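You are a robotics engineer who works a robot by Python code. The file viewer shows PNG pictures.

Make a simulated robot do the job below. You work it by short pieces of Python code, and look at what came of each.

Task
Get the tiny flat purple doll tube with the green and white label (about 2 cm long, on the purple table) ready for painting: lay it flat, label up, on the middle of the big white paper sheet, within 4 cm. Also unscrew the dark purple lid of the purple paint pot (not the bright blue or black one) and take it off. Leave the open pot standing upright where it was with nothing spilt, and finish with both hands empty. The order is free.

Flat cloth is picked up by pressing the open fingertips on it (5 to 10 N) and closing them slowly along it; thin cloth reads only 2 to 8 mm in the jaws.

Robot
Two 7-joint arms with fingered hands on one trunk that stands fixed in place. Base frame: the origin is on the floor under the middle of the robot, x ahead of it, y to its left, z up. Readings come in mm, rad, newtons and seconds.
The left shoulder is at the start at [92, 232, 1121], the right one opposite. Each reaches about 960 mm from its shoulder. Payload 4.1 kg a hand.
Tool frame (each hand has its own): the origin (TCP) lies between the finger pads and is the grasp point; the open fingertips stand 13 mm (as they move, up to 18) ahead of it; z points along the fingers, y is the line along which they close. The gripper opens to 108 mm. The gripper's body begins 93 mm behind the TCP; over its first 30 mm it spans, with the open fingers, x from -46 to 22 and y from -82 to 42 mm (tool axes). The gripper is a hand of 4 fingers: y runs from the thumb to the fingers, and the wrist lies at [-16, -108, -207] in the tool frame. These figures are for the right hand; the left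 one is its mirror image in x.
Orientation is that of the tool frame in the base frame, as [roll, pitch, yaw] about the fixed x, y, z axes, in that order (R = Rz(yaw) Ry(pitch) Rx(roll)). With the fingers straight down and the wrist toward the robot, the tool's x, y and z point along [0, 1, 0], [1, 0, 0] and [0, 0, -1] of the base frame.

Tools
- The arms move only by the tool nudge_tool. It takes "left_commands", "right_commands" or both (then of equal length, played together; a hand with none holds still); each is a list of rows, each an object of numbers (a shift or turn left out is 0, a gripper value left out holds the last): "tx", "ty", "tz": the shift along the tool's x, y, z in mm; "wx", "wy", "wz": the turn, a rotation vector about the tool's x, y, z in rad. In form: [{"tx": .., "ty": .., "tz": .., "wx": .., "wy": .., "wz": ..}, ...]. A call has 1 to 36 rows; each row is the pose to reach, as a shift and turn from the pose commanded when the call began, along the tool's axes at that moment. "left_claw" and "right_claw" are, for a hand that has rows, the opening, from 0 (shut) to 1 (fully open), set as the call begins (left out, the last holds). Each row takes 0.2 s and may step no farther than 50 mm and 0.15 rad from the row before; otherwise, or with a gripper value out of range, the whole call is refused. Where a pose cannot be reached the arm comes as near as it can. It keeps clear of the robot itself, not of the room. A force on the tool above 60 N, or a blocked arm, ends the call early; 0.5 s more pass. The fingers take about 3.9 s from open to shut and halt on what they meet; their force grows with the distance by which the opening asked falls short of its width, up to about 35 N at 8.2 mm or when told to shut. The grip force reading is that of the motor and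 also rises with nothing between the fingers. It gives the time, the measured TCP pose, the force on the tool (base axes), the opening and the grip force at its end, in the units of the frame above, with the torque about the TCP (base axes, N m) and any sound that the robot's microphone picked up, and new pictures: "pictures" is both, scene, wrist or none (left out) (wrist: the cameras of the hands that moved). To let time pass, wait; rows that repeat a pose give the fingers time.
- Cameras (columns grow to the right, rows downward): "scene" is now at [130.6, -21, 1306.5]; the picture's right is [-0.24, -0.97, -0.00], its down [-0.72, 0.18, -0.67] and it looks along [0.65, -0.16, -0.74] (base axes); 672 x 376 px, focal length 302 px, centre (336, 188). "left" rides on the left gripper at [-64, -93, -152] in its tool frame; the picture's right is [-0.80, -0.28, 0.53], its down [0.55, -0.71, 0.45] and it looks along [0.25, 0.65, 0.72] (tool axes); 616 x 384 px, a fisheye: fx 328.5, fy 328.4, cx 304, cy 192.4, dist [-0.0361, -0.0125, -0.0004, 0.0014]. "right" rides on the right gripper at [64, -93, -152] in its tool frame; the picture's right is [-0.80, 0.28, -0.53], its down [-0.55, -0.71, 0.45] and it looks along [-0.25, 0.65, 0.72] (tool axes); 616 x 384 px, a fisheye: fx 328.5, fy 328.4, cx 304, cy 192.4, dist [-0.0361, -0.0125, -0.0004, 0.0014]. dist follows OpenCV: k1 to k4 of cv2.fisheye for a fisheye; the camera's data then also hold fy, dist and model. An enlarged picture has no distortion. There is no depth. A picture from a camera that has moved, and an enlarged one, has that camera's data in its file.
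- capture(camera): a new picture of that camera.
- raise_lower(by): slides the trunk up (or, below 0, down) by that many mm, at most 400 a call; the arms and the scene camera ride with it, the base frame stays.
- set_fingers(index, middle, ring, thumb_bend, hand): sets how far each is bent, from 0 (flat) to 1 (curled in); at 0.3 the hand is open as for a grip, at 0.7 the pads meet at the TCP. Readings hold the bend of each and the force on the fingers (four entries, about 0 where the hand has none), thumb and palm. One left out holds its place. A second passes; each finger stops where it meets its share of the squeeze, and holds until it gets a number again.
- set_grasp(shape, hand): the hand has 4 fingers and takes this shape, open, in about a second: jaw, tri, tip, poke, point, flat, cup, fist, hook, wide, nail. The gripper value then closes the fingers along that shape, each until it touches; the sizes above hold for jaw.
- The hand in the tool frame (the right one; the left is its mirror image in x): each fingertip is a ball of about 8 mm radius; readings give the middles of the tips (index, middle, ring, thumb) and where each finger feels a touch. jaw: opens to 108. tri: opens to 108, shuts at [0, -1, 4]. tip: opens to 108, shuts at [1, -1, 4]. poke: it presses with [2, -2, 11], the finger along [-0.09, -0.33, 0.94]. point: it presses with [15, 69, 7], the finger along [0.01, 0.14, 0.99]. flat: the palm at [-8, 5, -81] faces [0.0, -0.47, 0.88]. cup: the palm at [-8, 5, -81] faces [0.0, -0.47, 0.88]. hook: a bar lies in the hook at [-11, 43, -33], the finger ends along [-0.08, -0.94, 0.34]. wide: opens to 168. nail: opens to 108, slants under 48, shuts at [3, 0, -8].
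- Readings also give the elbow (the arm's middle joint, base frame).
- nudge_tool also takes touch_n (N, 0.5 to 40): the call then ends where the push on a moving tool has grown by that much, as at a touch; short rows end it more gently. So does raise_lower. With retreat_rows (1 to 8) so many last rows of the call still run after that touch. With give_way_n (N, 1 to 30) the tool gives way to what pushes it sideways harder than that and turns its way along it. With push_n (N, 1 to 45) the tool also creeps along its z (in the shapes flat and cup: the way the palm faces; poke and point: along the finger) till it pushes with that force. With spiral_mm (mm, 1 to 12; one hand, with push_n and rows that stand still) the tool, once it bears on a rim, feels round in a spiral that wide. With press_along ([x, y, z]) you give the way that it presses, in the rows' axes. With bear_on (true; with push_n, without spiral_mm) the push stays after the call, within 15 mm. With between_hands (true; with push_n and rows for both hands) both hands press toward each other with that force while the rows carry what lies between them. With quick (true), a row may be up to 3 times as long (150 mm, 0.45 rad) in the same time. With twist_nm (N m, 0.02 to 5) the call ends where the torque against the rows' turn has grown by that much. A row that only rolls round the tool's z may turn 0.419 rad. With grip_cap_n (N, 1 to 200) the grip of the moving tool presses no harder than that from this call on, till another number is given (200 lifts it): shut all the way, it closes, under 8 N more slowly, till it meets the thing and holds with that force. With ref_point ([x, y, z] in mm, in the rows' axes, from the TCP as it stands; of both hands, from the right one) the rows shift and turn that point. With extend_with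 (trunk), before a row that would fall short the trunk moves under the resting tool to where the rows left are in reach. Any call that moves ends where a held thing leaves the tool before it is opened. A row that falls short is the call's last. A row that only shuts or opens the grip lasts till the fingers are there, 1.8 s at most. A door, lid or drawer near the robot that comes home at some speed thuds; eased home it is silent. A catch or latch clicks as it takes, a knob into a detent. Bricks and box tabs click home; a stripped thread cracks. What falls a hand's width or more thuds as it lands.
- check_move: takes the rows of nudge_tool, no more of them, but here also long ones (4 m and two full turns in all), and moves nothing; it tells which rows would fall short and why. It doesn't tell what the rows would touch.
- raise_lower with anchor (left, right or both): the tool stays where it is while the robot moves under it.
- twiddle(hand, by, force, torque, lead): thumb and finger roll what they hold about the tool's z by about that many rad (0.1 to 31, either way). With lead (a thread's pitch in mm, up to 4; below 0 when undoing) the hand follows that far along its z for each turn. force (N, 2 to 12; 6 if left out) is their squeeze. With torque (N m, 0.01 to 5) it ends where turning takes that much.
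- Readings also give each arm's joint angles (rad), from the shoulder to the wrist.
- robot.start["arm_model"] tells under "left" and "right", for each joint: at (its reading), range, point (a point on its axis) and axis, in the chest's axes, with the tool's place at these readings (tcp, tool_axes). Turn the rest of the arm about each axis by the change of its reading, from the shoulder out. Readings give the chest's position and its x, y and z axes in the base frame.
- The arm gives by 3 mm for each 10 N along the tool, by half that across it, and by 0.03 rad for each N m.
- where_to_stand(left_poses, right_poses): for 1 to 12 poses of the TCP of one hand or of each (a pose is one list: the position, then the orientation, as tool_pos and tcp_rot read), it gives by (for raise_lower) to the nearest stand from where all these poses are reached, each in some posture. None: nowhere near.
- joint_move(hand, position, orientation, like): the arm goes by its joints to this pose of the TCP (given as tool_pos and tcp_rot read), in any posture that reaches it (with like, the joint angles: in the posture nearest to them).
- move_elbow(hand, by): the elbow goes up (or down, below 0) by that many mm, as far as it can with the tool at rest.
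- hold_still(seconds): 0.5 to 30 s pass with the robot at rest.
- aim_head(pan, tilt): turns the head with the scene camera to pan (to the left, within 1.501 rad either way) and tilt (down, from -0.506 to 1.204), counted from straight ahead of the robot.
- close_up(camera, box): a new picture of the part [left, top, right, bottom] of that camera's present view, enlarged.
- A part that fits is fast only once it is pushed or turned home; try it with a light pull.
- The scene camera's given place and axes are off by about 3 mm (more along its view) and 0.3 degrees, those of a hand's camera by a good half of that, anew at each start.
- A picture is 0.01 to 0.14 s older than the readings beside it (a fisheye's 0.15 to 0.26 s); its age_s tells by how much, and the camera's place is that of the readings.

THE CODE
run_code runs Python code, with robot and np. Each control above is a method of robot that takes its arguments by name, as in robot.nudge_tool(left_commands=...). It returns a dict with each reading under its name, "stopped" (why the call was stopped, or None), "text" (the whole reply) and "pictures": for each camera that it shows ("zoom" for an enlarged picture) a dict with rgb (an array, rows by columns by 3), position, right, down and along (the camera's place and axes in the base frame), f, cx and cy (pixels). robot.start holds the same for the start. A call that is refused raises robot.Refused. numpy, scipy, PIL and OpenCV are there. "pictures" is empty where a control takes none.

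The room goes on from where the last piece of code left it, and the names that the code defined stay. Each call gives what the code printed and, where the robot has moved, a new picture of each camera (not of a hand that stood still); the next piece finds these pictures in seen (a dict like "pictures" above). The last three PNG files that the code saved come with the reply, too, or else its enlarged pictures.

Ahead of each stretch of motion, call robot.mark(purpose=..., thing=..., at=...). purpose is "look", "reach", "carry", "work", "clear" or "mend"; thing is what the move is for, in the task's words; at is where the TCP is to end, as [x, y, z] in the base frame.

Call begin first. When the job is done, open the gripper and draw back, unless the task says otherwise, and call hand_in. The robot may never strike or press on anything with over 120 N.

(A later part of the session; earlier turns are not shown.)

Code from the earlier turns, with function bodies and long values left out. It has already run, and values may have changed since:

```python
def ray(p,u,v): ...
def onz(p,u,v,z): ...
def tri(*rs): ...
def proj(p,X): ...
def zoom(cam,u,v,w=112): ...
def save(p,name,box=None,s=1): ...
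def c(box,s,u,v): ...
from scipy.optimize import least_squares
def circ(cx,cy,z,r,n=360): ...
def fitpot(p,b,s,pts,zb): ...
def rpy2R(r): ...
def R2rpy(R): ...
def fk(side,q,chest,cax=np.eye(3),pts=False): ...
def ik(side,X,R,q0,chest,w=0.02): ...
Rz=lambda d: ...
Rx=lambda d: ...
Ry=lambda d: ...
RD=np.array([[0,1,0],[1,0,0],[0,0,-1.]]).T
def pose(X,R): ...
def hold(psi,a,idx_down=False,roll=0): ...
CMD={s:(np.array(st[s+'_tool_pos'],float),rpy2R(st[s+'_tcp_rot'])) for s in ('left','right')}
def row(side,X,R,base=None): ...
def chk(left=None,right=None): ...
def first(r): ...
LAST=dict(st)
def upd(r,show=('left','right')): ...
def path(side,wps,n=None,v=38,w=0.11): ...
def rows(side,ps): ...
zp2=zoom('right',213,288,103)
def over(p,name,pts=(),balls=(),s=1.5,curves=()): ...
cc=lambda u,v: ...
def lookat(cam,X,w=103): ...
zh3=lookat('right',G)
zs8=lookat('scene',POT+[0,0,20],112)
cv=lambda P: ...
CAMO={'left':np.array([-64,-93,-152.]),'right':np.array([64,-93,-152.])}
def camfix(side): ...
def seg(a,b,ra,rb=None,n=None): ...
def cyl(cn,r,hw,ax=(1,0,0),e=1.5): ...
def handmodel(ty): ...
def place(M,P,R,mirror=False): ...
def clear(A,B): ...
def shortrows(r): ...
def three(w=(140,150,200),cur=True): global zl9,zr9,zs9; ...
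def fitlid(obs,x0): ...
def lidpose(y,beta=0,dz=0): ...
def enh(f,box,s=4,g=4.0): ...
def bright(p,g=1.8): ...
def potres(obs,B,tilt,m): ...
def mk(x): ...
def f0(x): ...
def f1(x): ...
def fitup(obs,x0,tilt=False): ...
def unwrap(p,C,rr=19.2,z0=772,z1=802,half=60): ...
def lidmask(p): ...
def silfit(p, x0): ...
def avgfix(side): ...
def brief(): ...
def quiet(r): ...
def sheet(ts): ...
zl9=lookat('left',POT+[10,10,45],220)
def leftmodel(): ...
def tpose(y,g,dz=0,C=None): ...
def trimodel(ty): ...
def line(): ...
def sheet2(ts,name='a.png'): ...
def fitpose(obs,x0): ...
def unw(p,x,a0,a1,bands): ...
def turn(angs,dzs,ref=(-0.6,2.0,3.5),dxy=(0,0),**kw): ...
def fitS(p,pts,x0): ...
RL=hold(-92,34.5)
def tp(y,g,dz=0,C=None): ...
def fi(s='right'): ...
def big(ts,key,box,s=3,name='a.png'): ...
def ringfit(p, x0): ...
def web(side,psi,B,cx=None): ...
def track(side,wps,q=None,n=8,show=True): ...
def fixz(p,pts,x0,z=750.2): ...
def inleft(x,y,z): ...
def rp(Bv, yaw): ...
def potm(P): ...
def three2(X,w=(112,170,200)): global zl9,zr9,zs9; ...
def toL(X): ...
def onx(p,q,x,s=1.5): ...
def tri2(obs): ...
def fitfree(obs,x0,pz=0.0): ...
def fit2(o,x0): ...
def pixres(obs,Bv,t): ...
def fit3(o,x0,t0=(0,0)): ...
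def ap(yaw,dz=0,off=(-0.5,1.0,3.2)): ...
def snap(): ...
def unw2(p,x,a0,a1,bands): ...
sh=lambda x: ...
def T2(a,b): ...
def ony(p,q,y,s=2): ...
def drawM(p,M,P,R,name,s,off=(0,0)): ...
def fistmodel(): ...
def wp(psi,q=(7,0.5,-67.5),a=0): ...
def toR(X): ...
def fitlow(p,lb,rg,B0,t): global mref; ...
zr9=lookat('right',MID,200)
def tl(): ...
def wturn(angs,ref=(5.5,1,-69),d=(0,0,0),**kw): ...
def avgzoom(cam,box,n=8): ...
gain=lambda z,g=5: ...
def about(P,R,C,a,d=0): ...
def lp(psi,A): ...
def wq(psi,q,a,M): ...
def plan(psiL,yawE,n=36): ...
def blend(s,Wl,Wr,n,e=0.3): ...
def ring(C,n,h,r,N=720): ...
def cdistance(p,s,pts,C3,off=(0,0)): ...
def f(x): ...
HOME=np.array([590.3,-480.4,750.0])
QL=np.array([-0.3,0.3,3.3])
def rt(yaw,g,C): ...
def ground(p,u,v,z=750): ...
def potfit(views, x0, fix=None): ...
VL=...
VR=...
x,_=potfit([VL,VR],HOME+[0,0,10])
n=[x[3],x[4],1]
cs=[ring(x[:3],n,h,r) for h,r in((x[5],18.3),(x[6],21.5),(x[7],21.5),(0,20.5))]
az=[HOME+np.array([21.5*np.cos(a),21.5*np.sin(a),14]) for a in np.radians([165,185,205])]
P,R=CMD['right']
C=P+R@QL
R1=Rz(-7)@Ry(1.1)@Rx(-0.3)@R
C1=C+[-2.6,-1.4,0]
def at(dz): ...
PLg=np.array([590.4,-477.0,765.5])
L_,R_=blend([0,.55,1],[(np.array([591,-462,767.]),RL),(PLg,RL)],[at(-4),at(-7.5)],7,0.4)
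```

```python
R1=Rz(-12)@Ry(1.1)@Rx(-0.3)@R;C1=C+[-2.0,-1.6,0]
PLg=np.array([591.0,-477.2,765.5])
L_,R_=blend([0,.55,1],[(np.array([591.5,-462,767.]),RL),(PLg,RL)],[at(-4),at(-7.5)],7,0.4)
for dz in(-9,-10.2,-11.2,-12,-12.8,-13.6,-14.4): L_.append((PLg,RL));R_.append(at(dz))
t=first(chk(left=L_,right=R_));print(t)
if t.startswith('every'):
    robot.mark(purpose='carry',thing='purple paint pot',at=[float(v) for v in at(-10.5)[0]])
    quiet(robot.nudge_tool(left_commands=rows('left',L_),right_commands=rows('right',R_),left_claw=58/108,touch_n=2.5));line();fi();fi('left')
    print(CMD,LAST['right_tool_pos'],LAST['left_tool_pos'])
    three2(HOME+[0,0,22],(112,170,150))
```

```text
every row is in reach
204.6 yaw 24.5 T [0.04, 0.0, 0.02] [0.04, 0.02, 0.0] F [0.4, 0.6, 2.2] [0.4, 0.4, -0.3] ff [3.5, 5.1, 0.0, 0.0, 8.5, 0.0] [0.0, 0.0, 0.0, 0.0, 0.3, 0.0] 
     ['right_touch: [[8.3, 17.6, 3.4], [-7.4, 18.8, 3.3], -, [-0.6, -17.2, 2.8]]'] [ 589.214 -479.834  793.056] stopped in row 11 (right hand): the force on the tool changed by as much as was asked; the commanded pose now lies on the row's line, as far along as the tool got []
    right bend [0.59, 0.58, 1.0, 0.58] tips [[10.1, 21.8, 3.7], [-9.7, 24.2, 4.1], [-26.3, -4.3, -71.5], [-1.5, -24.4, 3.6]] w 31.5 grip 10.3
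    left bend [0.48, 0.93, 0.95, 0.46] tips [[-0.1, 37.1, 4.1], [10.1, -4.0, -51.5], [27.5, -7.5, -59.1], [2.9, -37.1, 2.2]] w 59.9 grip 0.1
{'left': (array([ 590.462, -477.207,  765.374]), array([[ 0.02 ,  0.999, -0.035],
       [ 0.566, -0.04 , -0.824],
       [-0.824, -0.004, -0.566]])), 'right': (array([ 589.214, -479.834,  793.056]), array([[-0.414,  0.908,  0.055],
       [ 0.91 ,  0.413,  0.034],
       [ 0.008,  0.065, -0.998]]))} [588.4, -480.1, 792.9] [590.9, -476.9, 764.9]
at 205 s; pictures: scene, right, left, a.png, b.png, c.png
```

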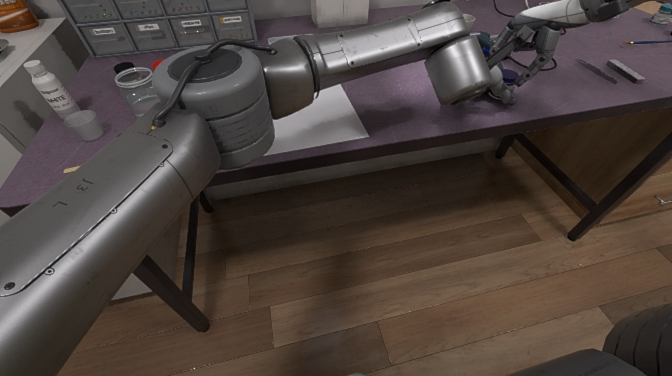

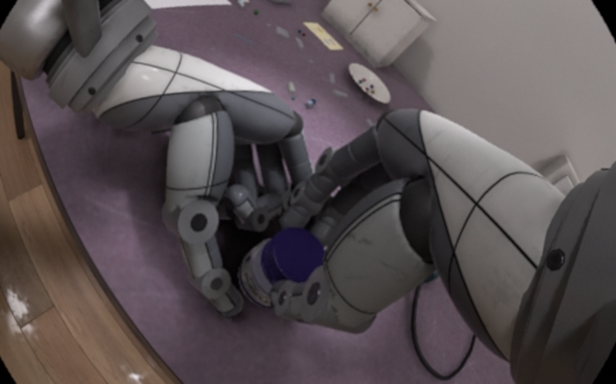

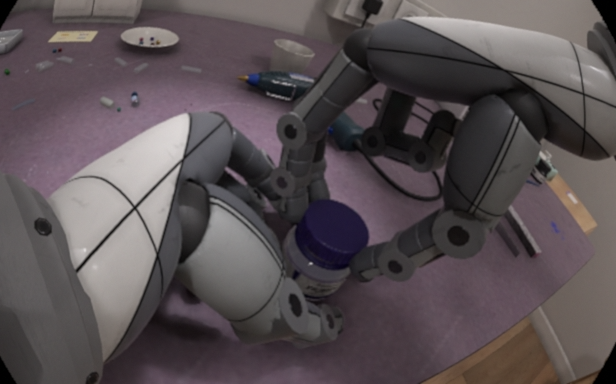

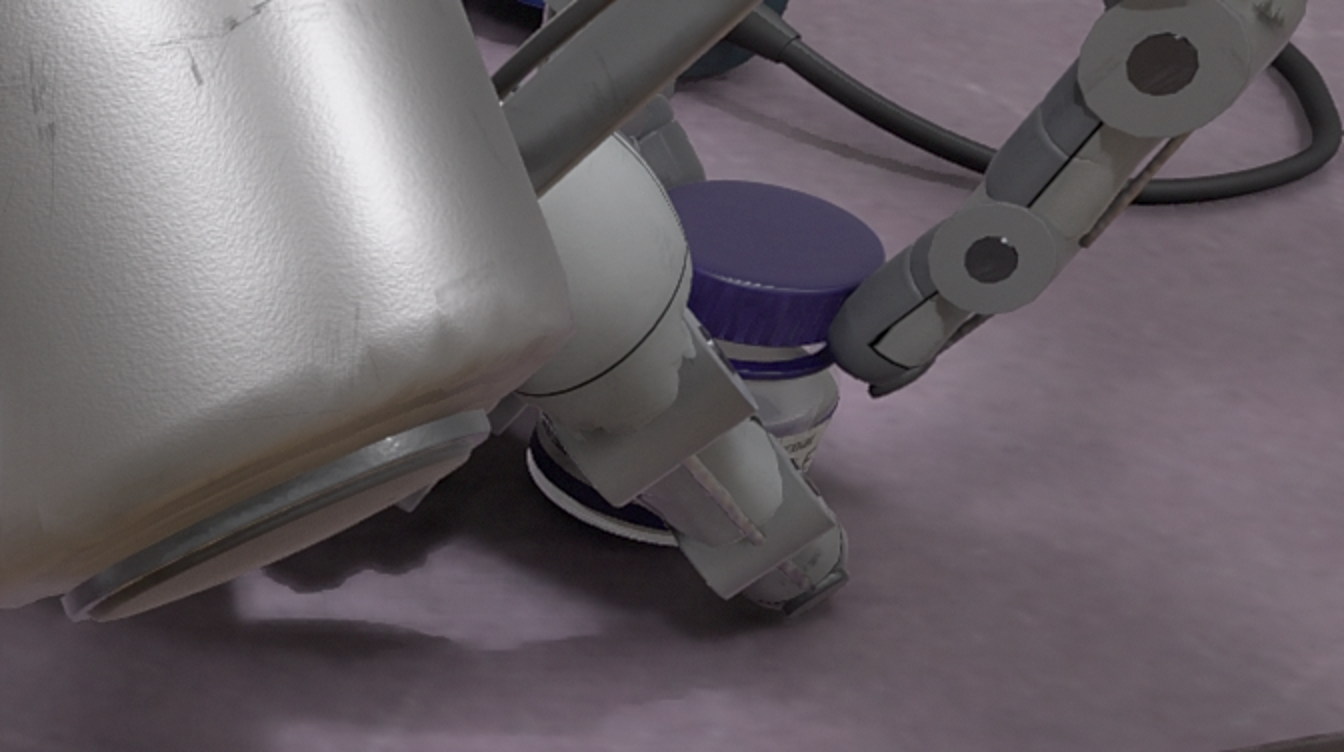

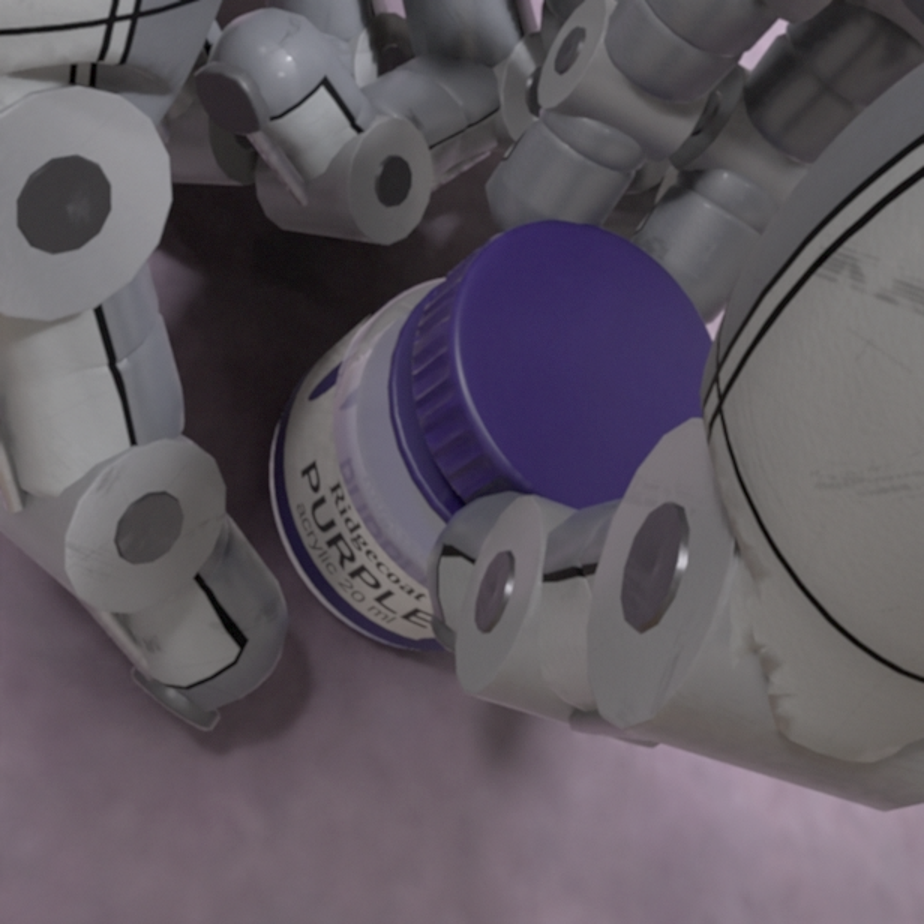

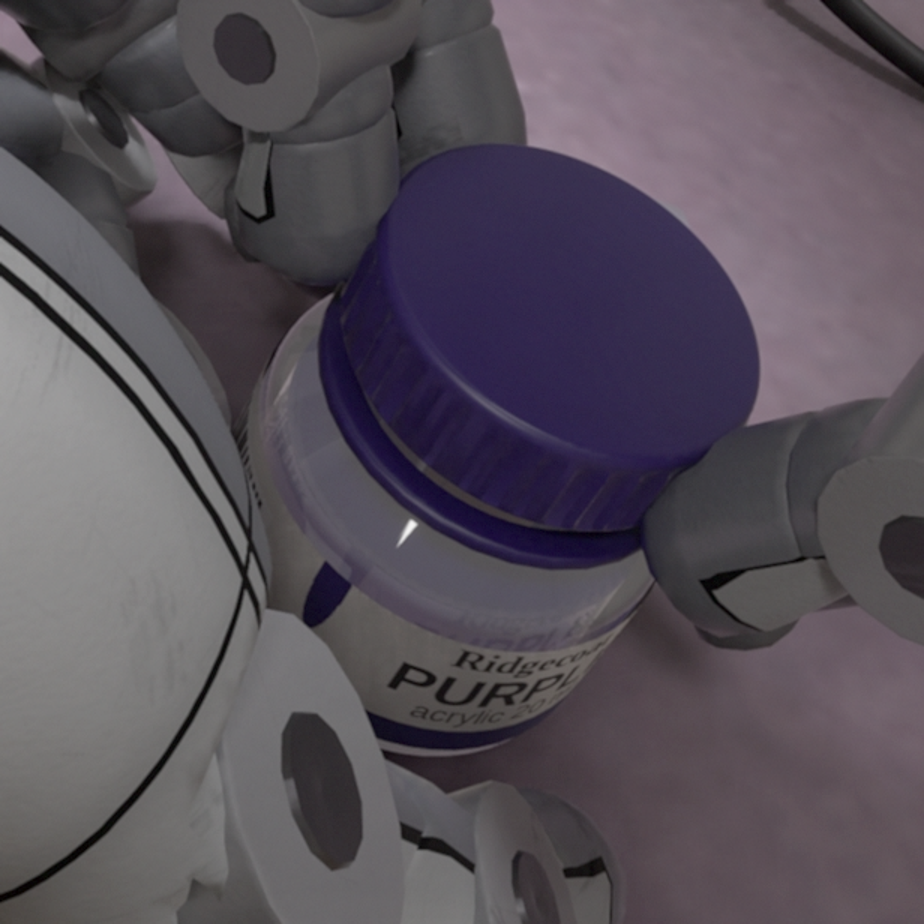

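```python
VL=(zl9,1.5,[(490,144),(430,158),(560,153),(640,190),(710,255),(750,320),(758,385),(393,280),(430,352),(500,418),(580,455),(660,464)],[(380,718),(430,731),(490,729),(535,713)],[(390,742),(440,750),(490,744)])
x,s_=potfit([VL],HOME,lambda x:[(x[2]-749.7)*10,(x[5]-45)*5]);print(x,s_)
PLc=np.array(zl9['position'])-CMD['left'][1]@CAMO['left']
print(PLc,'pot rel',x[:3]-PLc,[np.round(PLc+CMD['left'][1]@np.array(t),1) for t in((0,25,3.5),(2,-25,1.6))])
VR=(zr9,1.5,[(555,221),(610,232),(660,266),(700,320),(500,234),(456,320),(462,380),(495,450)],[(284,460),(295,520),(322,572),(360,612),(410,638)],[(274,470),(286,535),(317,590),(360,628)])
xr,s_=potfit([VR],HOME,lambda x:[(x[2]-749.7)*10,(x[5]-45)*5]);print(xr,s_)
PRc=np.array(zr9['position'])-CMD['right'][1]@CAMO['right'];print(PRc,CMD['right'][1].T@(xr[:3]+np.array([xr[3],xr[4],1])*41-PRc))
```

```text
[ 590.817 -482.329  749.769   -0.012   -0.004   45.427    6.317    2.991] 0.9184542581118096
[ 590.024 -477.514  765.847] pot rel [  0.792  -4.815 -16.078] [array([ 614.9, -481.4,  763.8]), array([ 565. , -476.7,  763.4])]
[ 592.338 -481.369  749.684    0.008    0.016   44.846    6.427    3.006] 0.6842535777248142
[ 590.028 -479.568  793.213] [-2.16   1.764  2.631]
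at 205 s; pictures: none, as the robot has not moved
```

```python
PL,RLc=CMD['left'];tg=PL+[0.6,-1.4,0]
robot.mark(purpose='reach',thing='purple paint pot',at=[float(v) for v in tg])
quiet(robot.nudge_tool(left_commands=rows('left',[(tg,RLc)]*6),left_claw=28/108,grip_cap_n=20));line();fi();fi('left')
three2(HOME+[0,0,22],(112,170,150))
```

```text
206.3 yaw 24.5 T [-0.01, 0.02, 0.04] [-0.04, -0.02, -0.01] F [-0.7, -0.1, 1.1] [0.6, 0.0, 0.0] ff [3.5, 4.7, 0.0, 0.0, 8.4, 0.0] [18.7, 0.1, 0.0, 0.0, 18.0, 0.1] 
     ['left_touch: [[-0.1, 19.2, 4.0], -, -, [1.8, -22.5, 3.2]]', 'right_touch: [[8.0, 17.6, 2.7], [-7.1, 18.4, 3.2], -, [-1.4, -17.6, 2.8]]'] [ 587.882 -480.707  793.969] None []
    right bend [0.59, 0.59, 1.0, 0.58] tips [[10.1, 21.8, 3.7], [-8.8, 23.2, 4.0], [-26.3, -4.3, -71.5], [-1.1, -24.0, 2.2]] w 31.5 grip 10.1
    left bend [0.58, 0.98, 1.0, 0.55] tips [[-0.5, 22.4, 3.9], [8.5, -4.5, -58.7], [27.6, -7.0, -68.0], [1.8, -26.9, 3.0]] w 34.5 grip 19.7
at 206 s; pictures: scene, left, a.png, b.png, c.png
```

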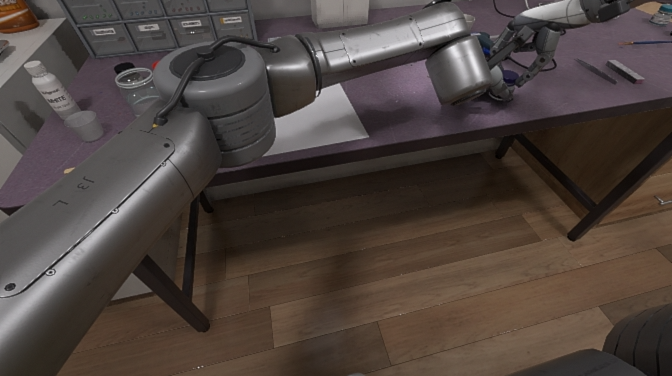

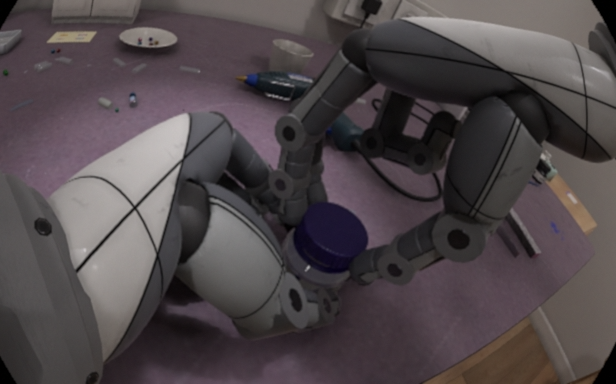

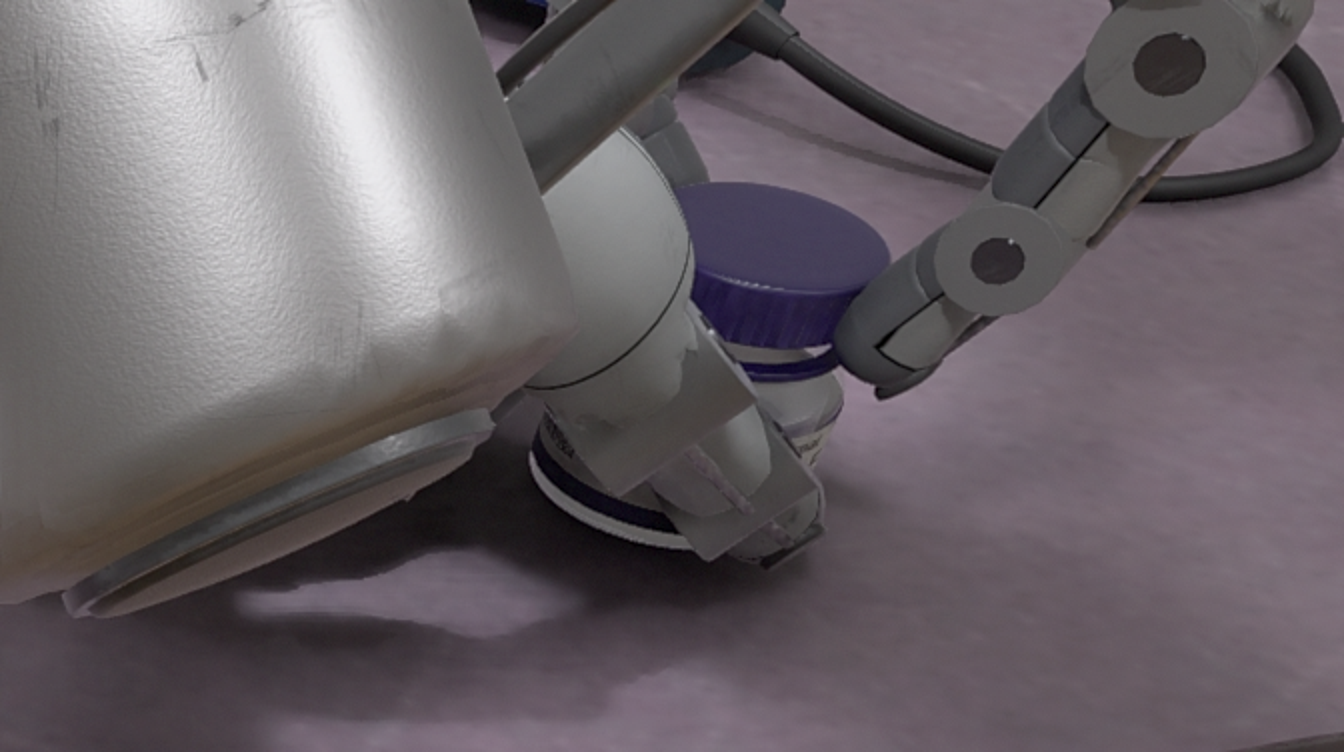

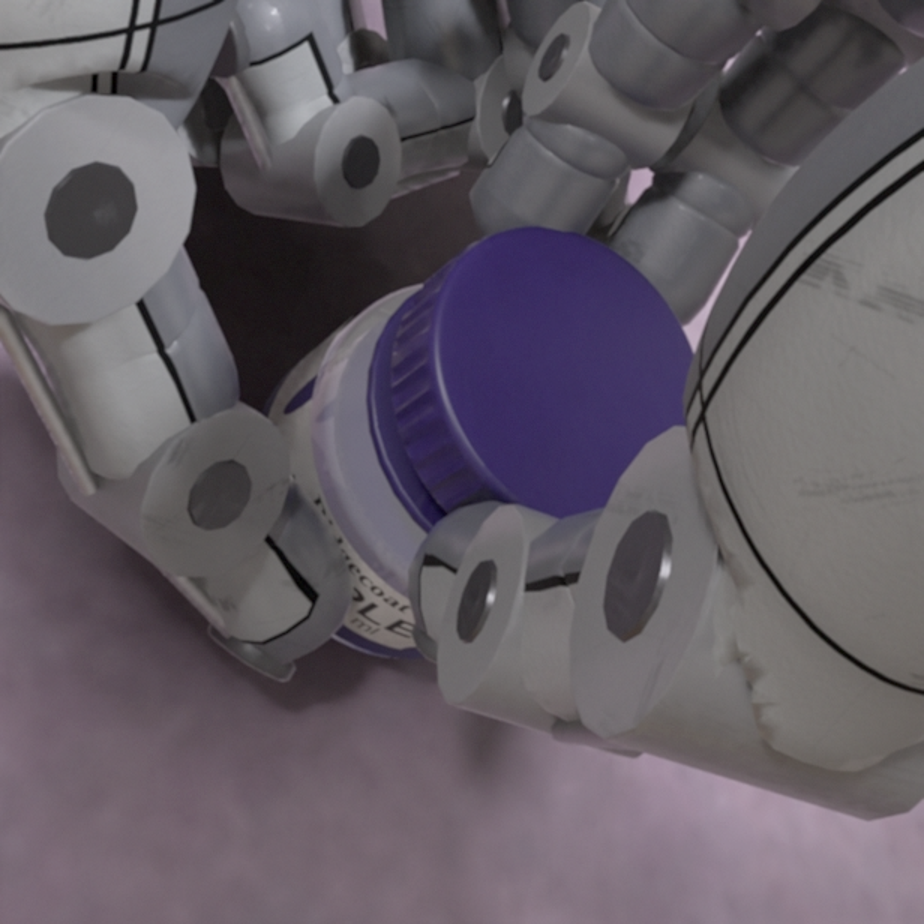

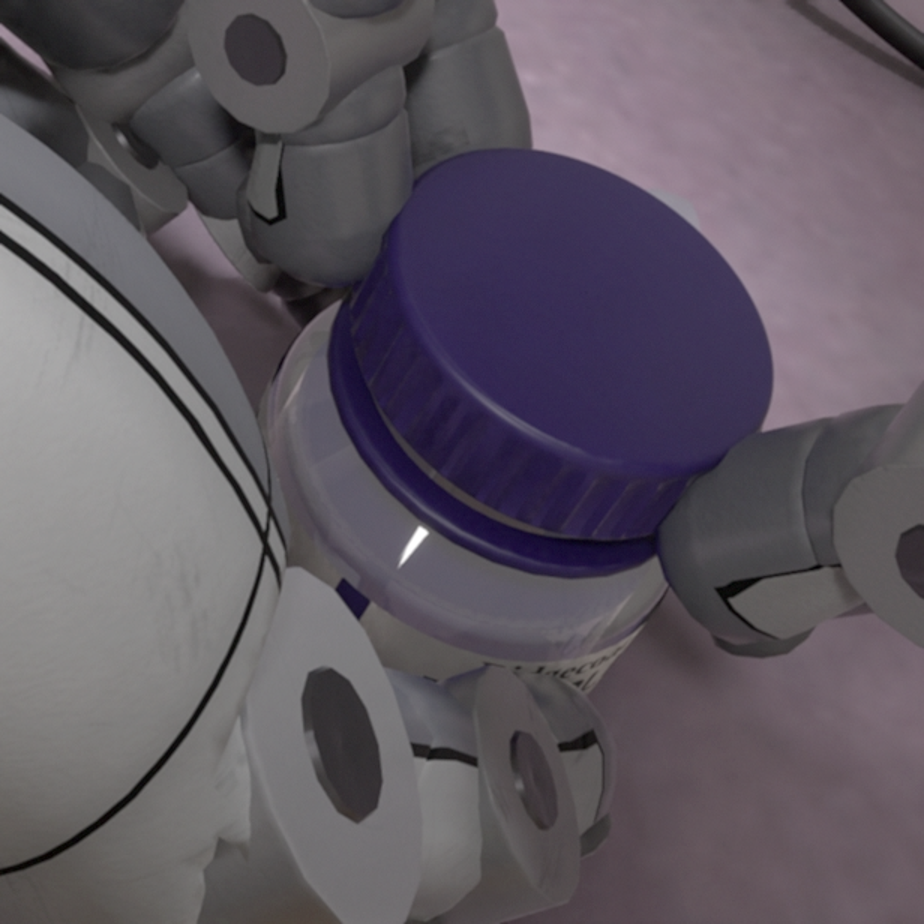

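```python
def snap(): pass
REF=np.array([-1.0,1.2,3.0])
def spin(angs,dzs,ref=REF):
    P,R=CMD['right'];C=P+R@ref
    return [(C+[0,0,dz]-Rz(np.degrees(a))@R@ref,Rz(np.degrees(a))@R) for a,dz in zip(angs,dzs)]
def ease(n,e=0.35): u=np.linspace(0,1,n+1)[1:];return (1-e)*u+e*(3*u**2-2*u**3)
u=ease(16);angs=np.radians(86)*u;dzs=0.8*u
ps=spin(angs,dzs);t=first(chk(right=ps));print(t)
Lm=place(leftmodel(),*CMD['left'])
print([clear(place(trimodel(24),*p,True),Lm)[0][0] for p in ps])
if t.startswith('every'):
    robot.mark(purpose='work',thing='lid of the purple paint pot',at=[float(v) for v in ps[-1][0]])
    turn(angs,dzs,ref=[float(v) for v in REF],twist_nm=0.25);fi();fi('left')
    three2(HOME+[0,0,22],(112,170,150))
```

```text
every row is in reach
[3.8, 3.4, 3.2, 2.4, 1.8, 0.6, -0.2, -0.2, 0.4, 1.5, 3.0, 4.0, 3.2, 2.8, 2.0, 1.4]
210.0 yaw 110.3 T [0.06, -0.04, -0.07] [0.04, 0.05, 0.05] F [-1.5, -0.7, -1.4] [2.7, 0.0, 0.6] ff [4.3, 4.3, 0.0, 0.1, 7.9, 0.0] [20.1, 0.1, 0.1, 0.1, 17.9, 0.1] 
     ['left_touch: [[0.5, 19.9, 4.1], -, -, [1.3, -20.1, 3.8]]', 'right_touch: [[7.7, 16.6, 2.1], [-7.9, 17.9, 2.8], -, [-2.3, -17.9, 2.9]]'] [ 590.707 -483.028  795.109] None []
    right bend [0.6, 0.59, 1.0, 0.58] tips [[10.1, 21.8, 3.7], [-9.4, 22.9, 4.3], [-26.3, -4.3, -71.5], [-0.5, -23.6, 3.4]] w 32.0 grip 9.9
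    left bend [0.58, 1.0, 1.0, 0.56] tips [[-1.1, 24.0, 3.9], [8.7, -3.5, -61.9], [26.9, -4.6, -70.4], [1.8, -26.9, 3.0]] w 33.7 grip 19.5
at 210 s; pictures: scene, right, a.png, b.png, c.png
```

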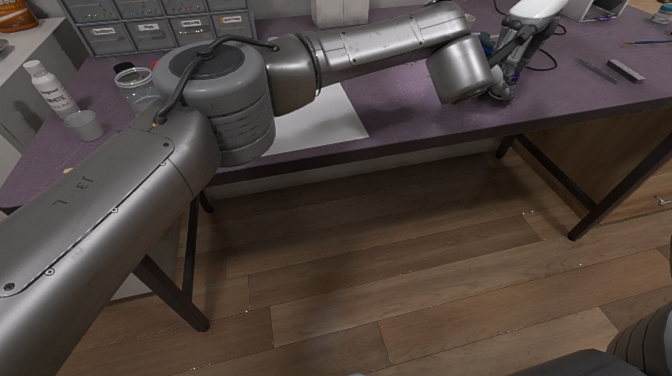

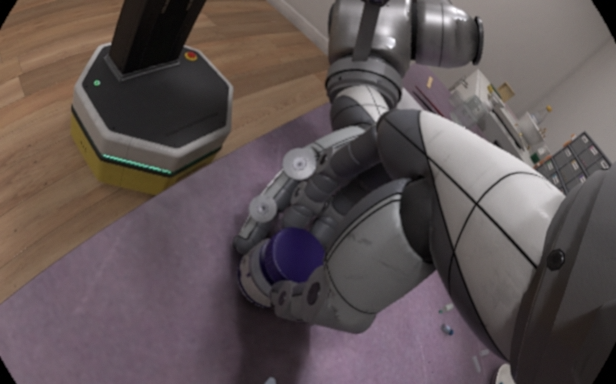

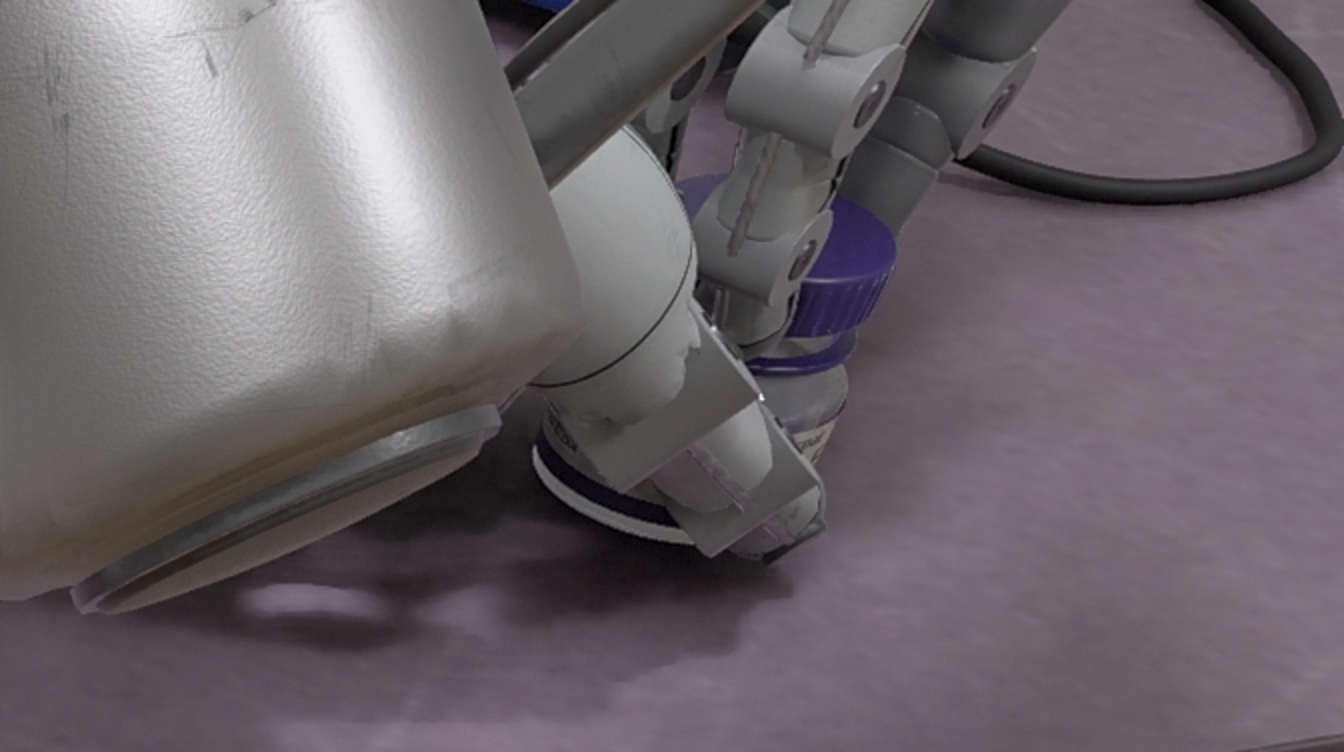

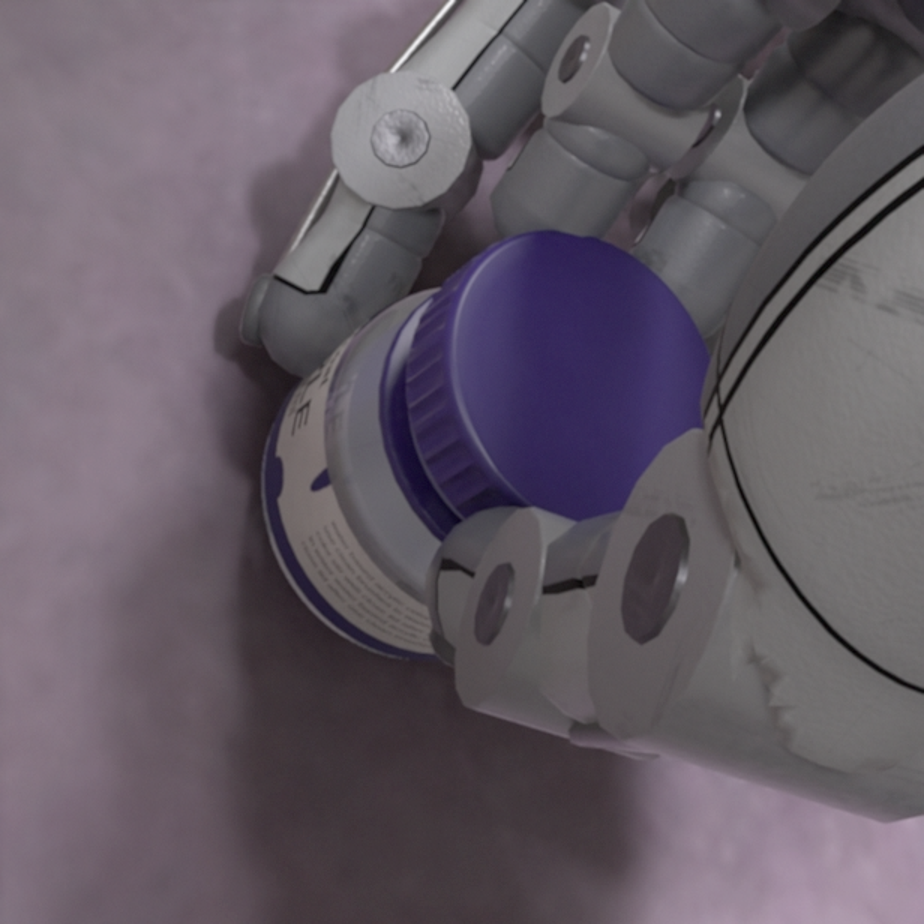

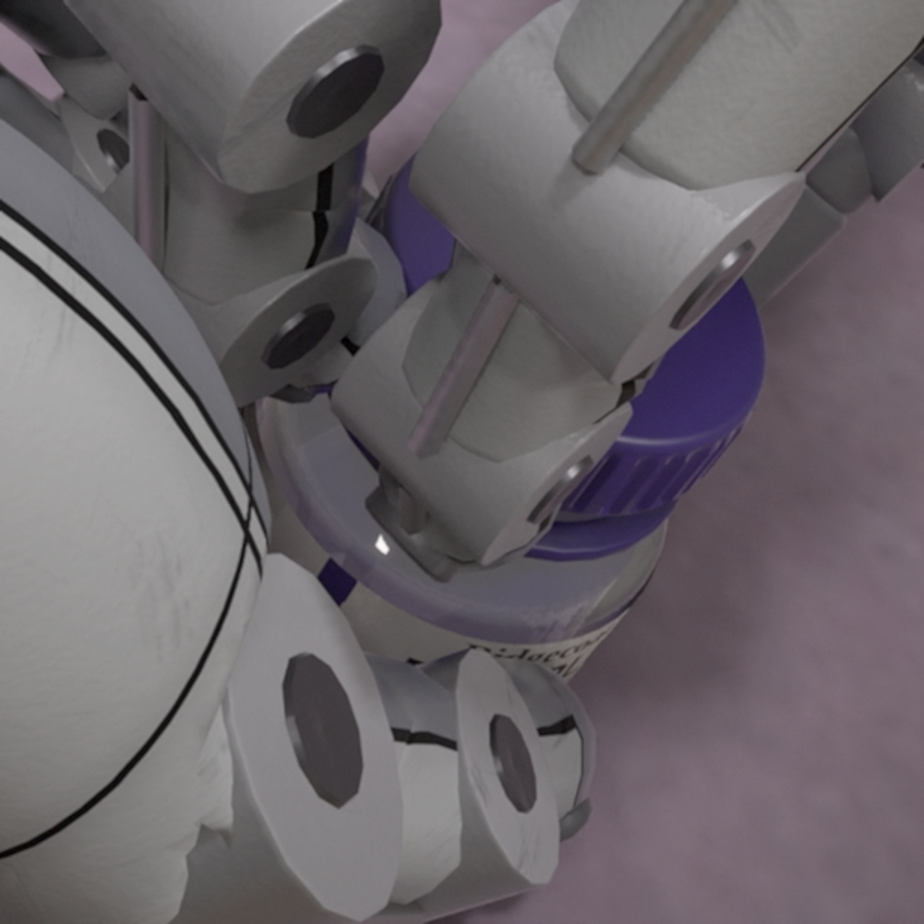

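```python
VR=(zr9,1.5,[(550,231),(605,241),(655,273),(695,325),(498,245),(452,330),(458,390),(492,465)],[(285,530),(310,582),(350,621),(400,648)],[(266,490),(278,548),(305,595),(350,635)])
xr,s_=potfit([VR],HOME,lambda x:[(x[2]-750.2)*5]);print(xr,s_)
P,R=CMD['right'];C=P+R@REF;print(C)
def rt(yaw,g,C): 
    R=Rz(yaw)@RD@Rx(g);return np.array(C)-R@np.array([-0.6,1.1,3.2]),R
Cn=np.array([590.6,-482.0,C[2]+0.2])
def back(y0,y1,Cn,g=-5):
    P,R=CMD['right']
    W=[(P+[0.3,-1.2,7],R),rt(y0-12,g,Cn+[0,-1,15]),rt((y0+y1)/2,g,Cn+[0,-1,17]),rt(y1+8,g,Cn+[0,-0.5,12]),rt(y1,g,Cn+[0,0,4]),rt(y1,g,Cn)]
    return [CMD['right']]*2+blend([0,.07,.2,.5,.8,.93,1],[CMD['left']]*6,W,20,0.15)[1]
Lm=place(leftmodel(),*CMD['left'])
for y1 in(-5,5,15):
    ps=back(110,y1,Cn);print(y1,first(chk(right=ps)))
    print([clear(place(trimodel(29.5),*p,True),Lm)[0][0] for p in ps],clear(place(trimodel(29.5),*ps[0],True),Lm)[:2],clear(place(trimodel(29.5),*ps[-1],True),Lm)[:3])
```

```text
[ 591.325 -479.754  750.199    0.004   -0.013   45.896    6.004    3.   ] 0.6784756709658849
[ 591.148 -481.356  792.202]
-5 right hand would fall short: row 18, 19, 20, 21, 22 (row 18: joint 7 at its end (1 is at the shoulder); short by 2.0 mm and 0.157 rad; another posture of the arm reaches the last pose; with extend_with the robot looks for a place from which the rows are in reach)
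[-0.7, -0.7, 3.5, 6.2, 9.5, 11.1, 13.4, 14.1, 13.0, 11.8, 10.7, 10.9, 11.7, 11.7, 9.3, 7.5, 7.4, 8.1, 7.3, 0.7, -3.1, -4.9] [(-0.7, 'middle', 'middle'), (0.9, 'index', 'thumb')] [(-4.9, 'cam', 'cam'), (3.7, 'index', 'index'), (5.3, 'thumb', 'thumb')]
5 right hand would fall short: row 20, 21, 22 (row 20: joint 3, 7 at its end (1 is at the shoulder); short by 4.0 mm and 0.052 rad; another posture of the arm reaches the last pose; with extend_with the robot looks for a place from which the rows are in reach)
[-0.7, -0.7, 3.5, 6.2, 9.5, 11.1, 13.3, 13.9, 13.6, 12.1, 11.2, 10.6, 11.0, 11.7, 11.2, 8.7, 6.8, 5.8, 4.2, 3.2, 2.6, 1.4] [(-0.7, 'middle', 'middle'), (0.9, 'index', 'thumb')] [(1.4, 'index', 'index'), (8.9, 'thumb', 'thumb'), (11.3, 'middle', 'index')]
15 every row is in reach
[-0.7, -0.7, 3.5, 6.2, 9.5, 11.1, 13.1, 13.8, 14.1, 12.7, 11.8, 10.9, 10.5, 10.7, 11.1, 10.9, 8.4, 6.6, 4.9, 3.2, 2.2, 1.9] [(-0.7, 'middle', 'middle'), (0.9, 'index', 'thumb')] [(1.9, 'index', 'index'), (8.1, 'middle', 'index'), (9.3, 'index', 'middle')]
at 210 s; pictures: scene
```

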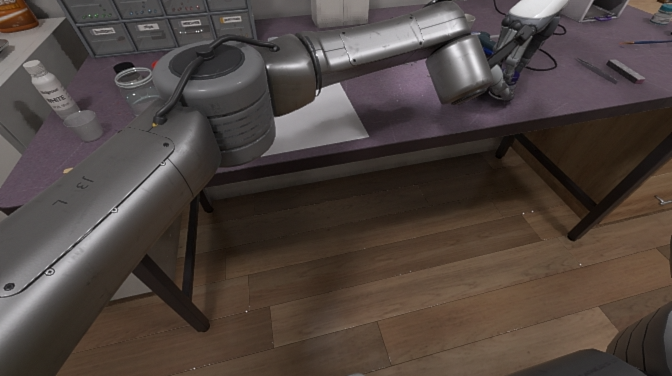

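```python
Cn=np.array([590.8,-481.2,792.2])
for y1 in(11,13,15):
    ps=back(110,y1,Cn);t=first(chk(right=ps))
    if t.startswith('every'): break
print(y1,t)
if t.startswith('every'):
    robot.mark(purpose='reach',thing='lid of the purple paint pot',at=[float(v) for v in ps[-1][0]])
    quiet(robot.nudge_tool(right_commands=rows('right',ps),right_claw=43/108));line();fi();fi('left')
    print(CMD['right'][0],ps[-1][0])
    three2(HOME+[0,0,22],(112,170,150))
```

```text
11 every row is in reach
215.7 yaw 11.0 T [-0.01, 0.02, 0.0] [0.02, -0.01, 0.0] F [0.7, 0.6, 0.2] [0.2, 0.1, 0.0] ff [0.0, 0.1, 0.1, 0.0, 0.0, 0.1] [18.8, 0.0, 0.0, 0.1, 18.8, 0.1] 
     ['left_touch: [[-0.7, 18.9, 4.1], -, -, [0.5, -22.0, 3.0]]'] [ 589.695 -479.574  795.126] None []
    right bend [0.54, 0.54, 0.95, 0.54] tips [[8.9, 29.5, 4.8], [-10.1, 29.2, 4.1], [-27.6, -8.2, -59.9], [-2.7, -29.1, 2.5]] w 41.4 grip 0.0
    left bend [0.58, 1.0, 1.0, 0.55] tips [[-1.0, 23.1, 3.1], [8.7, -3.5, -61.9], [26.9, -4.6, -70.4], [1.8, -26.9, 3.0]] w 33.8 grip 20.7
[ 589.695 -479.574  795.126] [ 589.336 -480.873  795.292]
at 216 s; pictures: scene, right, a.png, b.png, c.png
```

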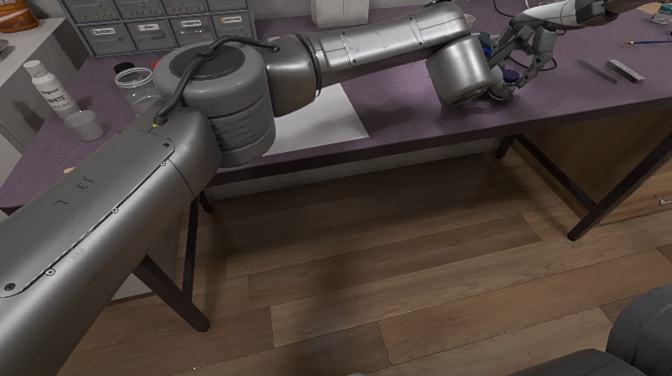

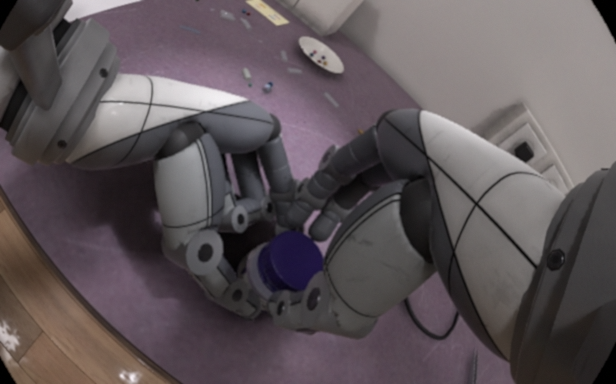

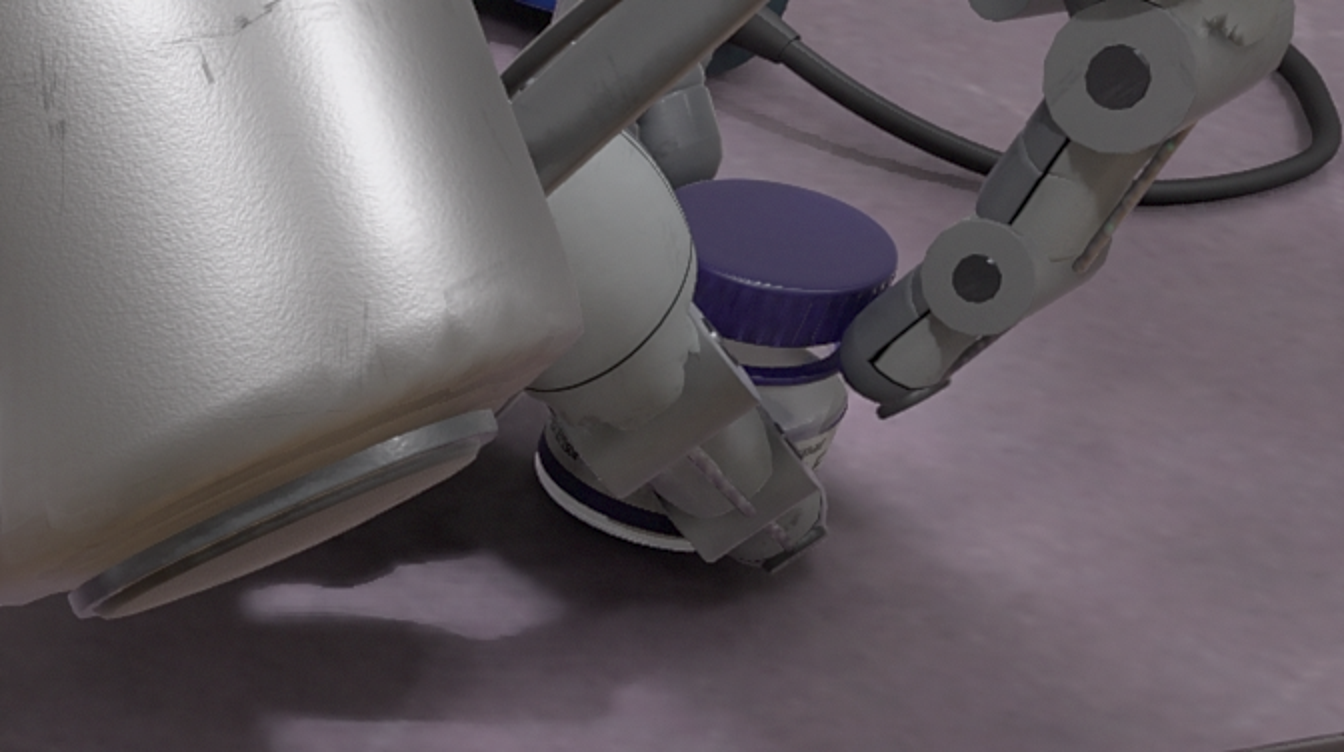

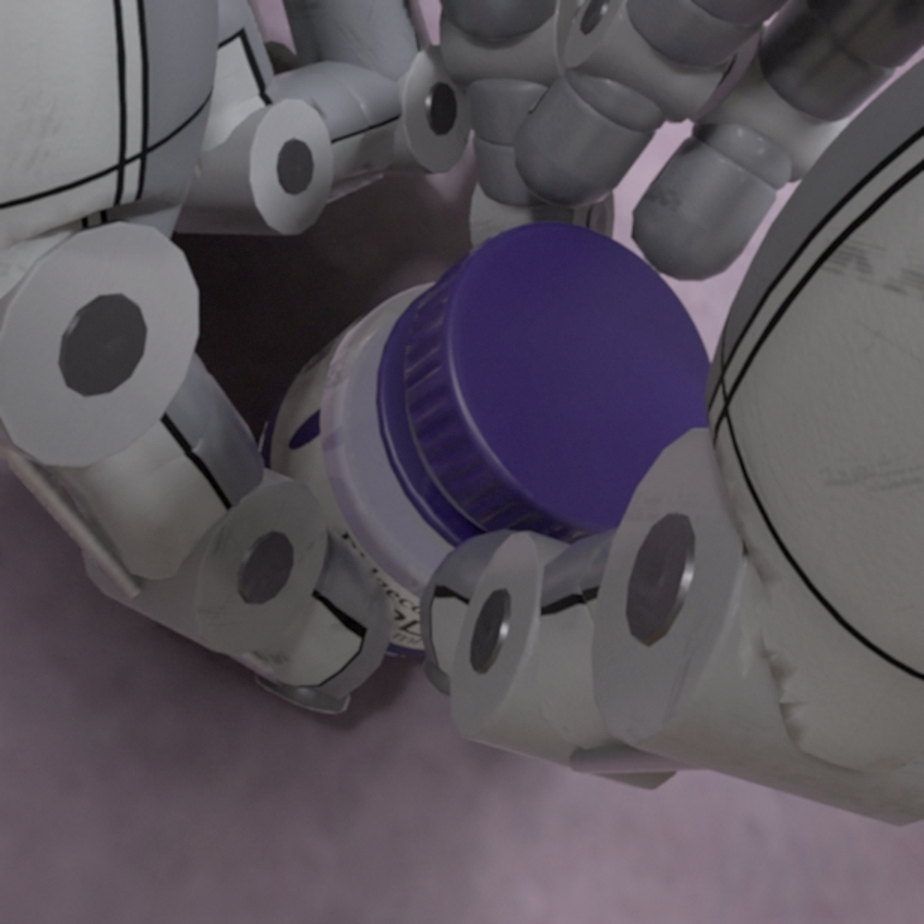

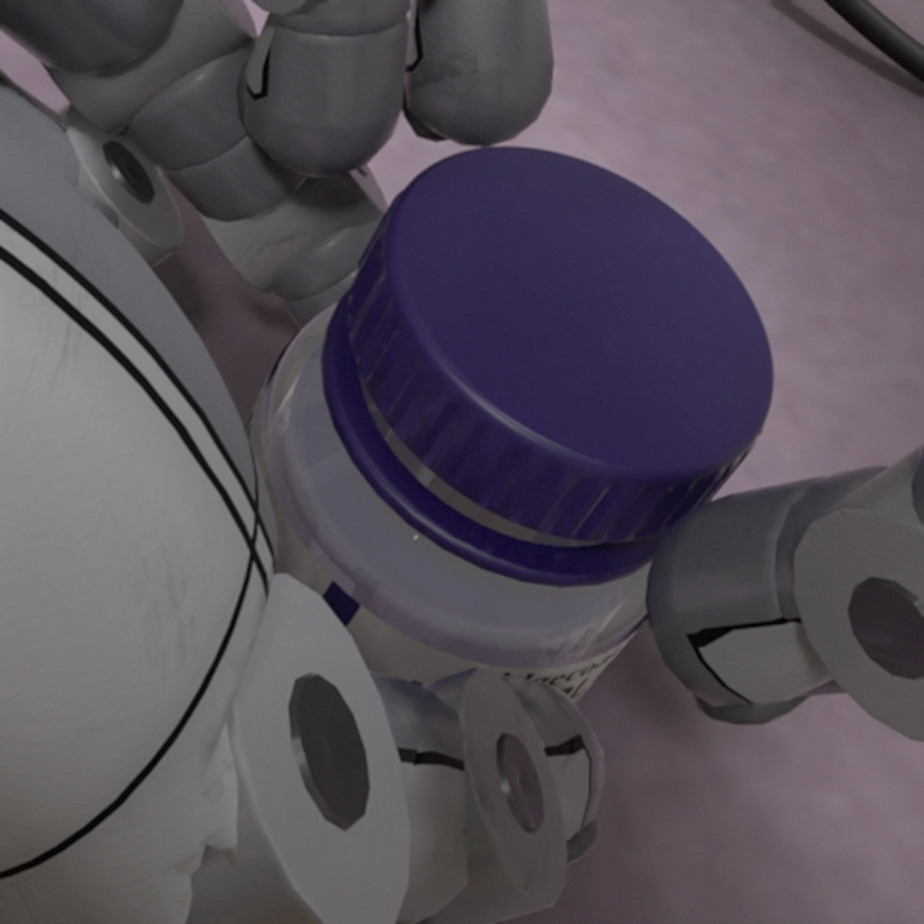

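```python
def lidfit(p,pts,z):
    r=least_squares(lambda x:cdistance(p,1.5,pts,ring([x[0],x[1],z],[0,0,1],0,x[2])),[590,-481,18.3]);return r.x,np.std(r.fun)
ptsR=[(555,222),(610,238),(660,277),(698,335),(495,238),(448,320),(457,390),(490,455),(545,510)]
ptsL=[(505,146),(440,162),(580,160),(660,200),(725,262),(765,335),(771,400),(392,280),(430,352),(500,420),(580,462),(660,474)]
for z in(794.5,795.5,796.5): print(z,lidfit(zr9,ptsR,z),lidfit(zl9,ptsL,z))
R=CMD['right'][1];PRc=np.array(zr9['position'])-R@CAMO['right'];x,_=lidfit(zr9,ptsR,795.5);print(PRc,R.T@(np.array([x[0],x[1],791.3])-PRc))
```

```text
794.5 (array([ 591.162, -481.065,   18.534]), np.float64(0.9488016465748749)) (array([ 590.12 , -483.253,   18.791]), np.float64(0.8677835622310731))
795.5 (array([ 590.344, -480.75 ,   18.404]), np.float64(0.9488016523655961)) (array([ 589.319, -482.371,   18.622]), np.float64(0.8677835618503861))
796.5 (array([ 589.525, -480.435,   18.275]), np.float64(0.9488016531756678)) (array([ 588.518, -481.489,   18.452]), np.float64(0.867783561790975))
[ 590.589 -479.248  794.952] [-1.41  -0.852  3.598]
at 216 s; pictures: none, as the robot has not moved
```

```python
P,R=CMD['right']
robot.mark(purpose='work',thing='lid of the purple paint pot',at=[590.,-482.,796.])
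quiet(robot.nudge_tool(right_commands=[dict(tx=-0.7,ty=-1.8,tz=0.3)]*3,right_claw=26/108,grip_cap_n=10));line();fi()
ff=LAST['right_finger forces']
u=ease(18);angs=np.radians(101)*u;dzs=0.5*u
ps=spin(angs,dzs);t=first(chk(right=ps));print(t)
if t.startswith('every') and min(ff[0],ff[1])>1 and ff[4]>3:
    turn(angs,dzs,ref=[float(v) for v in REF],twist_nm=0.25);fi();fi('left')
three2(HOME+[0,0,22],(112,170,150))
```

```text
216.8 yaw 11.1 T [-0.02, 0.02, -0.05] [-0.02, -0.02, 0.03] F [-0.1, 0.5, -0.5] [0.2, 0.0, -0.2] ff [5.1, 3.8, 0.0, 0.1, 8.5, 0.1] [18.6, 0.0, 0.0, 0.1, 19.0, 0.0] 
     ['left_touch: [[-0.4, 19.0, 3.8], -, -, [0.9, -21.9, 3.0]]', 'right_touch: [[7.8, 17.3, 4.2], [-6.1, 18.0, 3.4], -, [-2.2, -18.5, 3.3]]'] [ 588.454 -480.801  794.891] None []
    right bend [0.59, 0.59, 0.97, 0.58] tips [[10.3, 21.7, 4.8], [-9.2, 22.8, 3.9], [-26.9, -6.8, -62.8], [-1.7, -24.6, 2.7]] w 30.6 grip 9.8
every row is in reach
220.9 yaw 111.7 T [0.04, 0.03, -0.03] [0.04, 0.0, 0.07] F [-1.6, 1.9, -0.2] [0.4, -1.7, 2.1] ff [6.4, 5.2, 0.0, 0.0, 8.8, 0.1] [20.1, 0.0, 0.0, 0.0, 18.6, 0.0] 
     ['left_touch: [[-1.4, 19.7, 3.5], -, -, [2.4, -21.0, 2.3]]', 'right_touch: [[7.8, 17.6, 4.0], [-6.6, 18.4, 3.1], -, [-2.1, -19.0, 3.4]]'] [ 589.465 -484.032  795.95 ] None []
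    right bend [0.59, 0.59, 1.0, 0.58] tips [[9.1, 21.2, 5.1], [-9.9, 22.7, 5.1], [-27.3, -5.0, -70.7], [-1.1, -24.6, 3.5]] w 30.1 grip 10.1
    left bend [0.58, 1.0, 1.0, 0.55] tips [[-1.0, 23.1, 3.1], [8.7, -3.5, -61.9], [26.9, -4.6, -70.4], [2.3, -27.4, 2.5]] w 32.9 grip 19.8
at 221 s; pictures: scene, right, a.png, b.png, c.png
```

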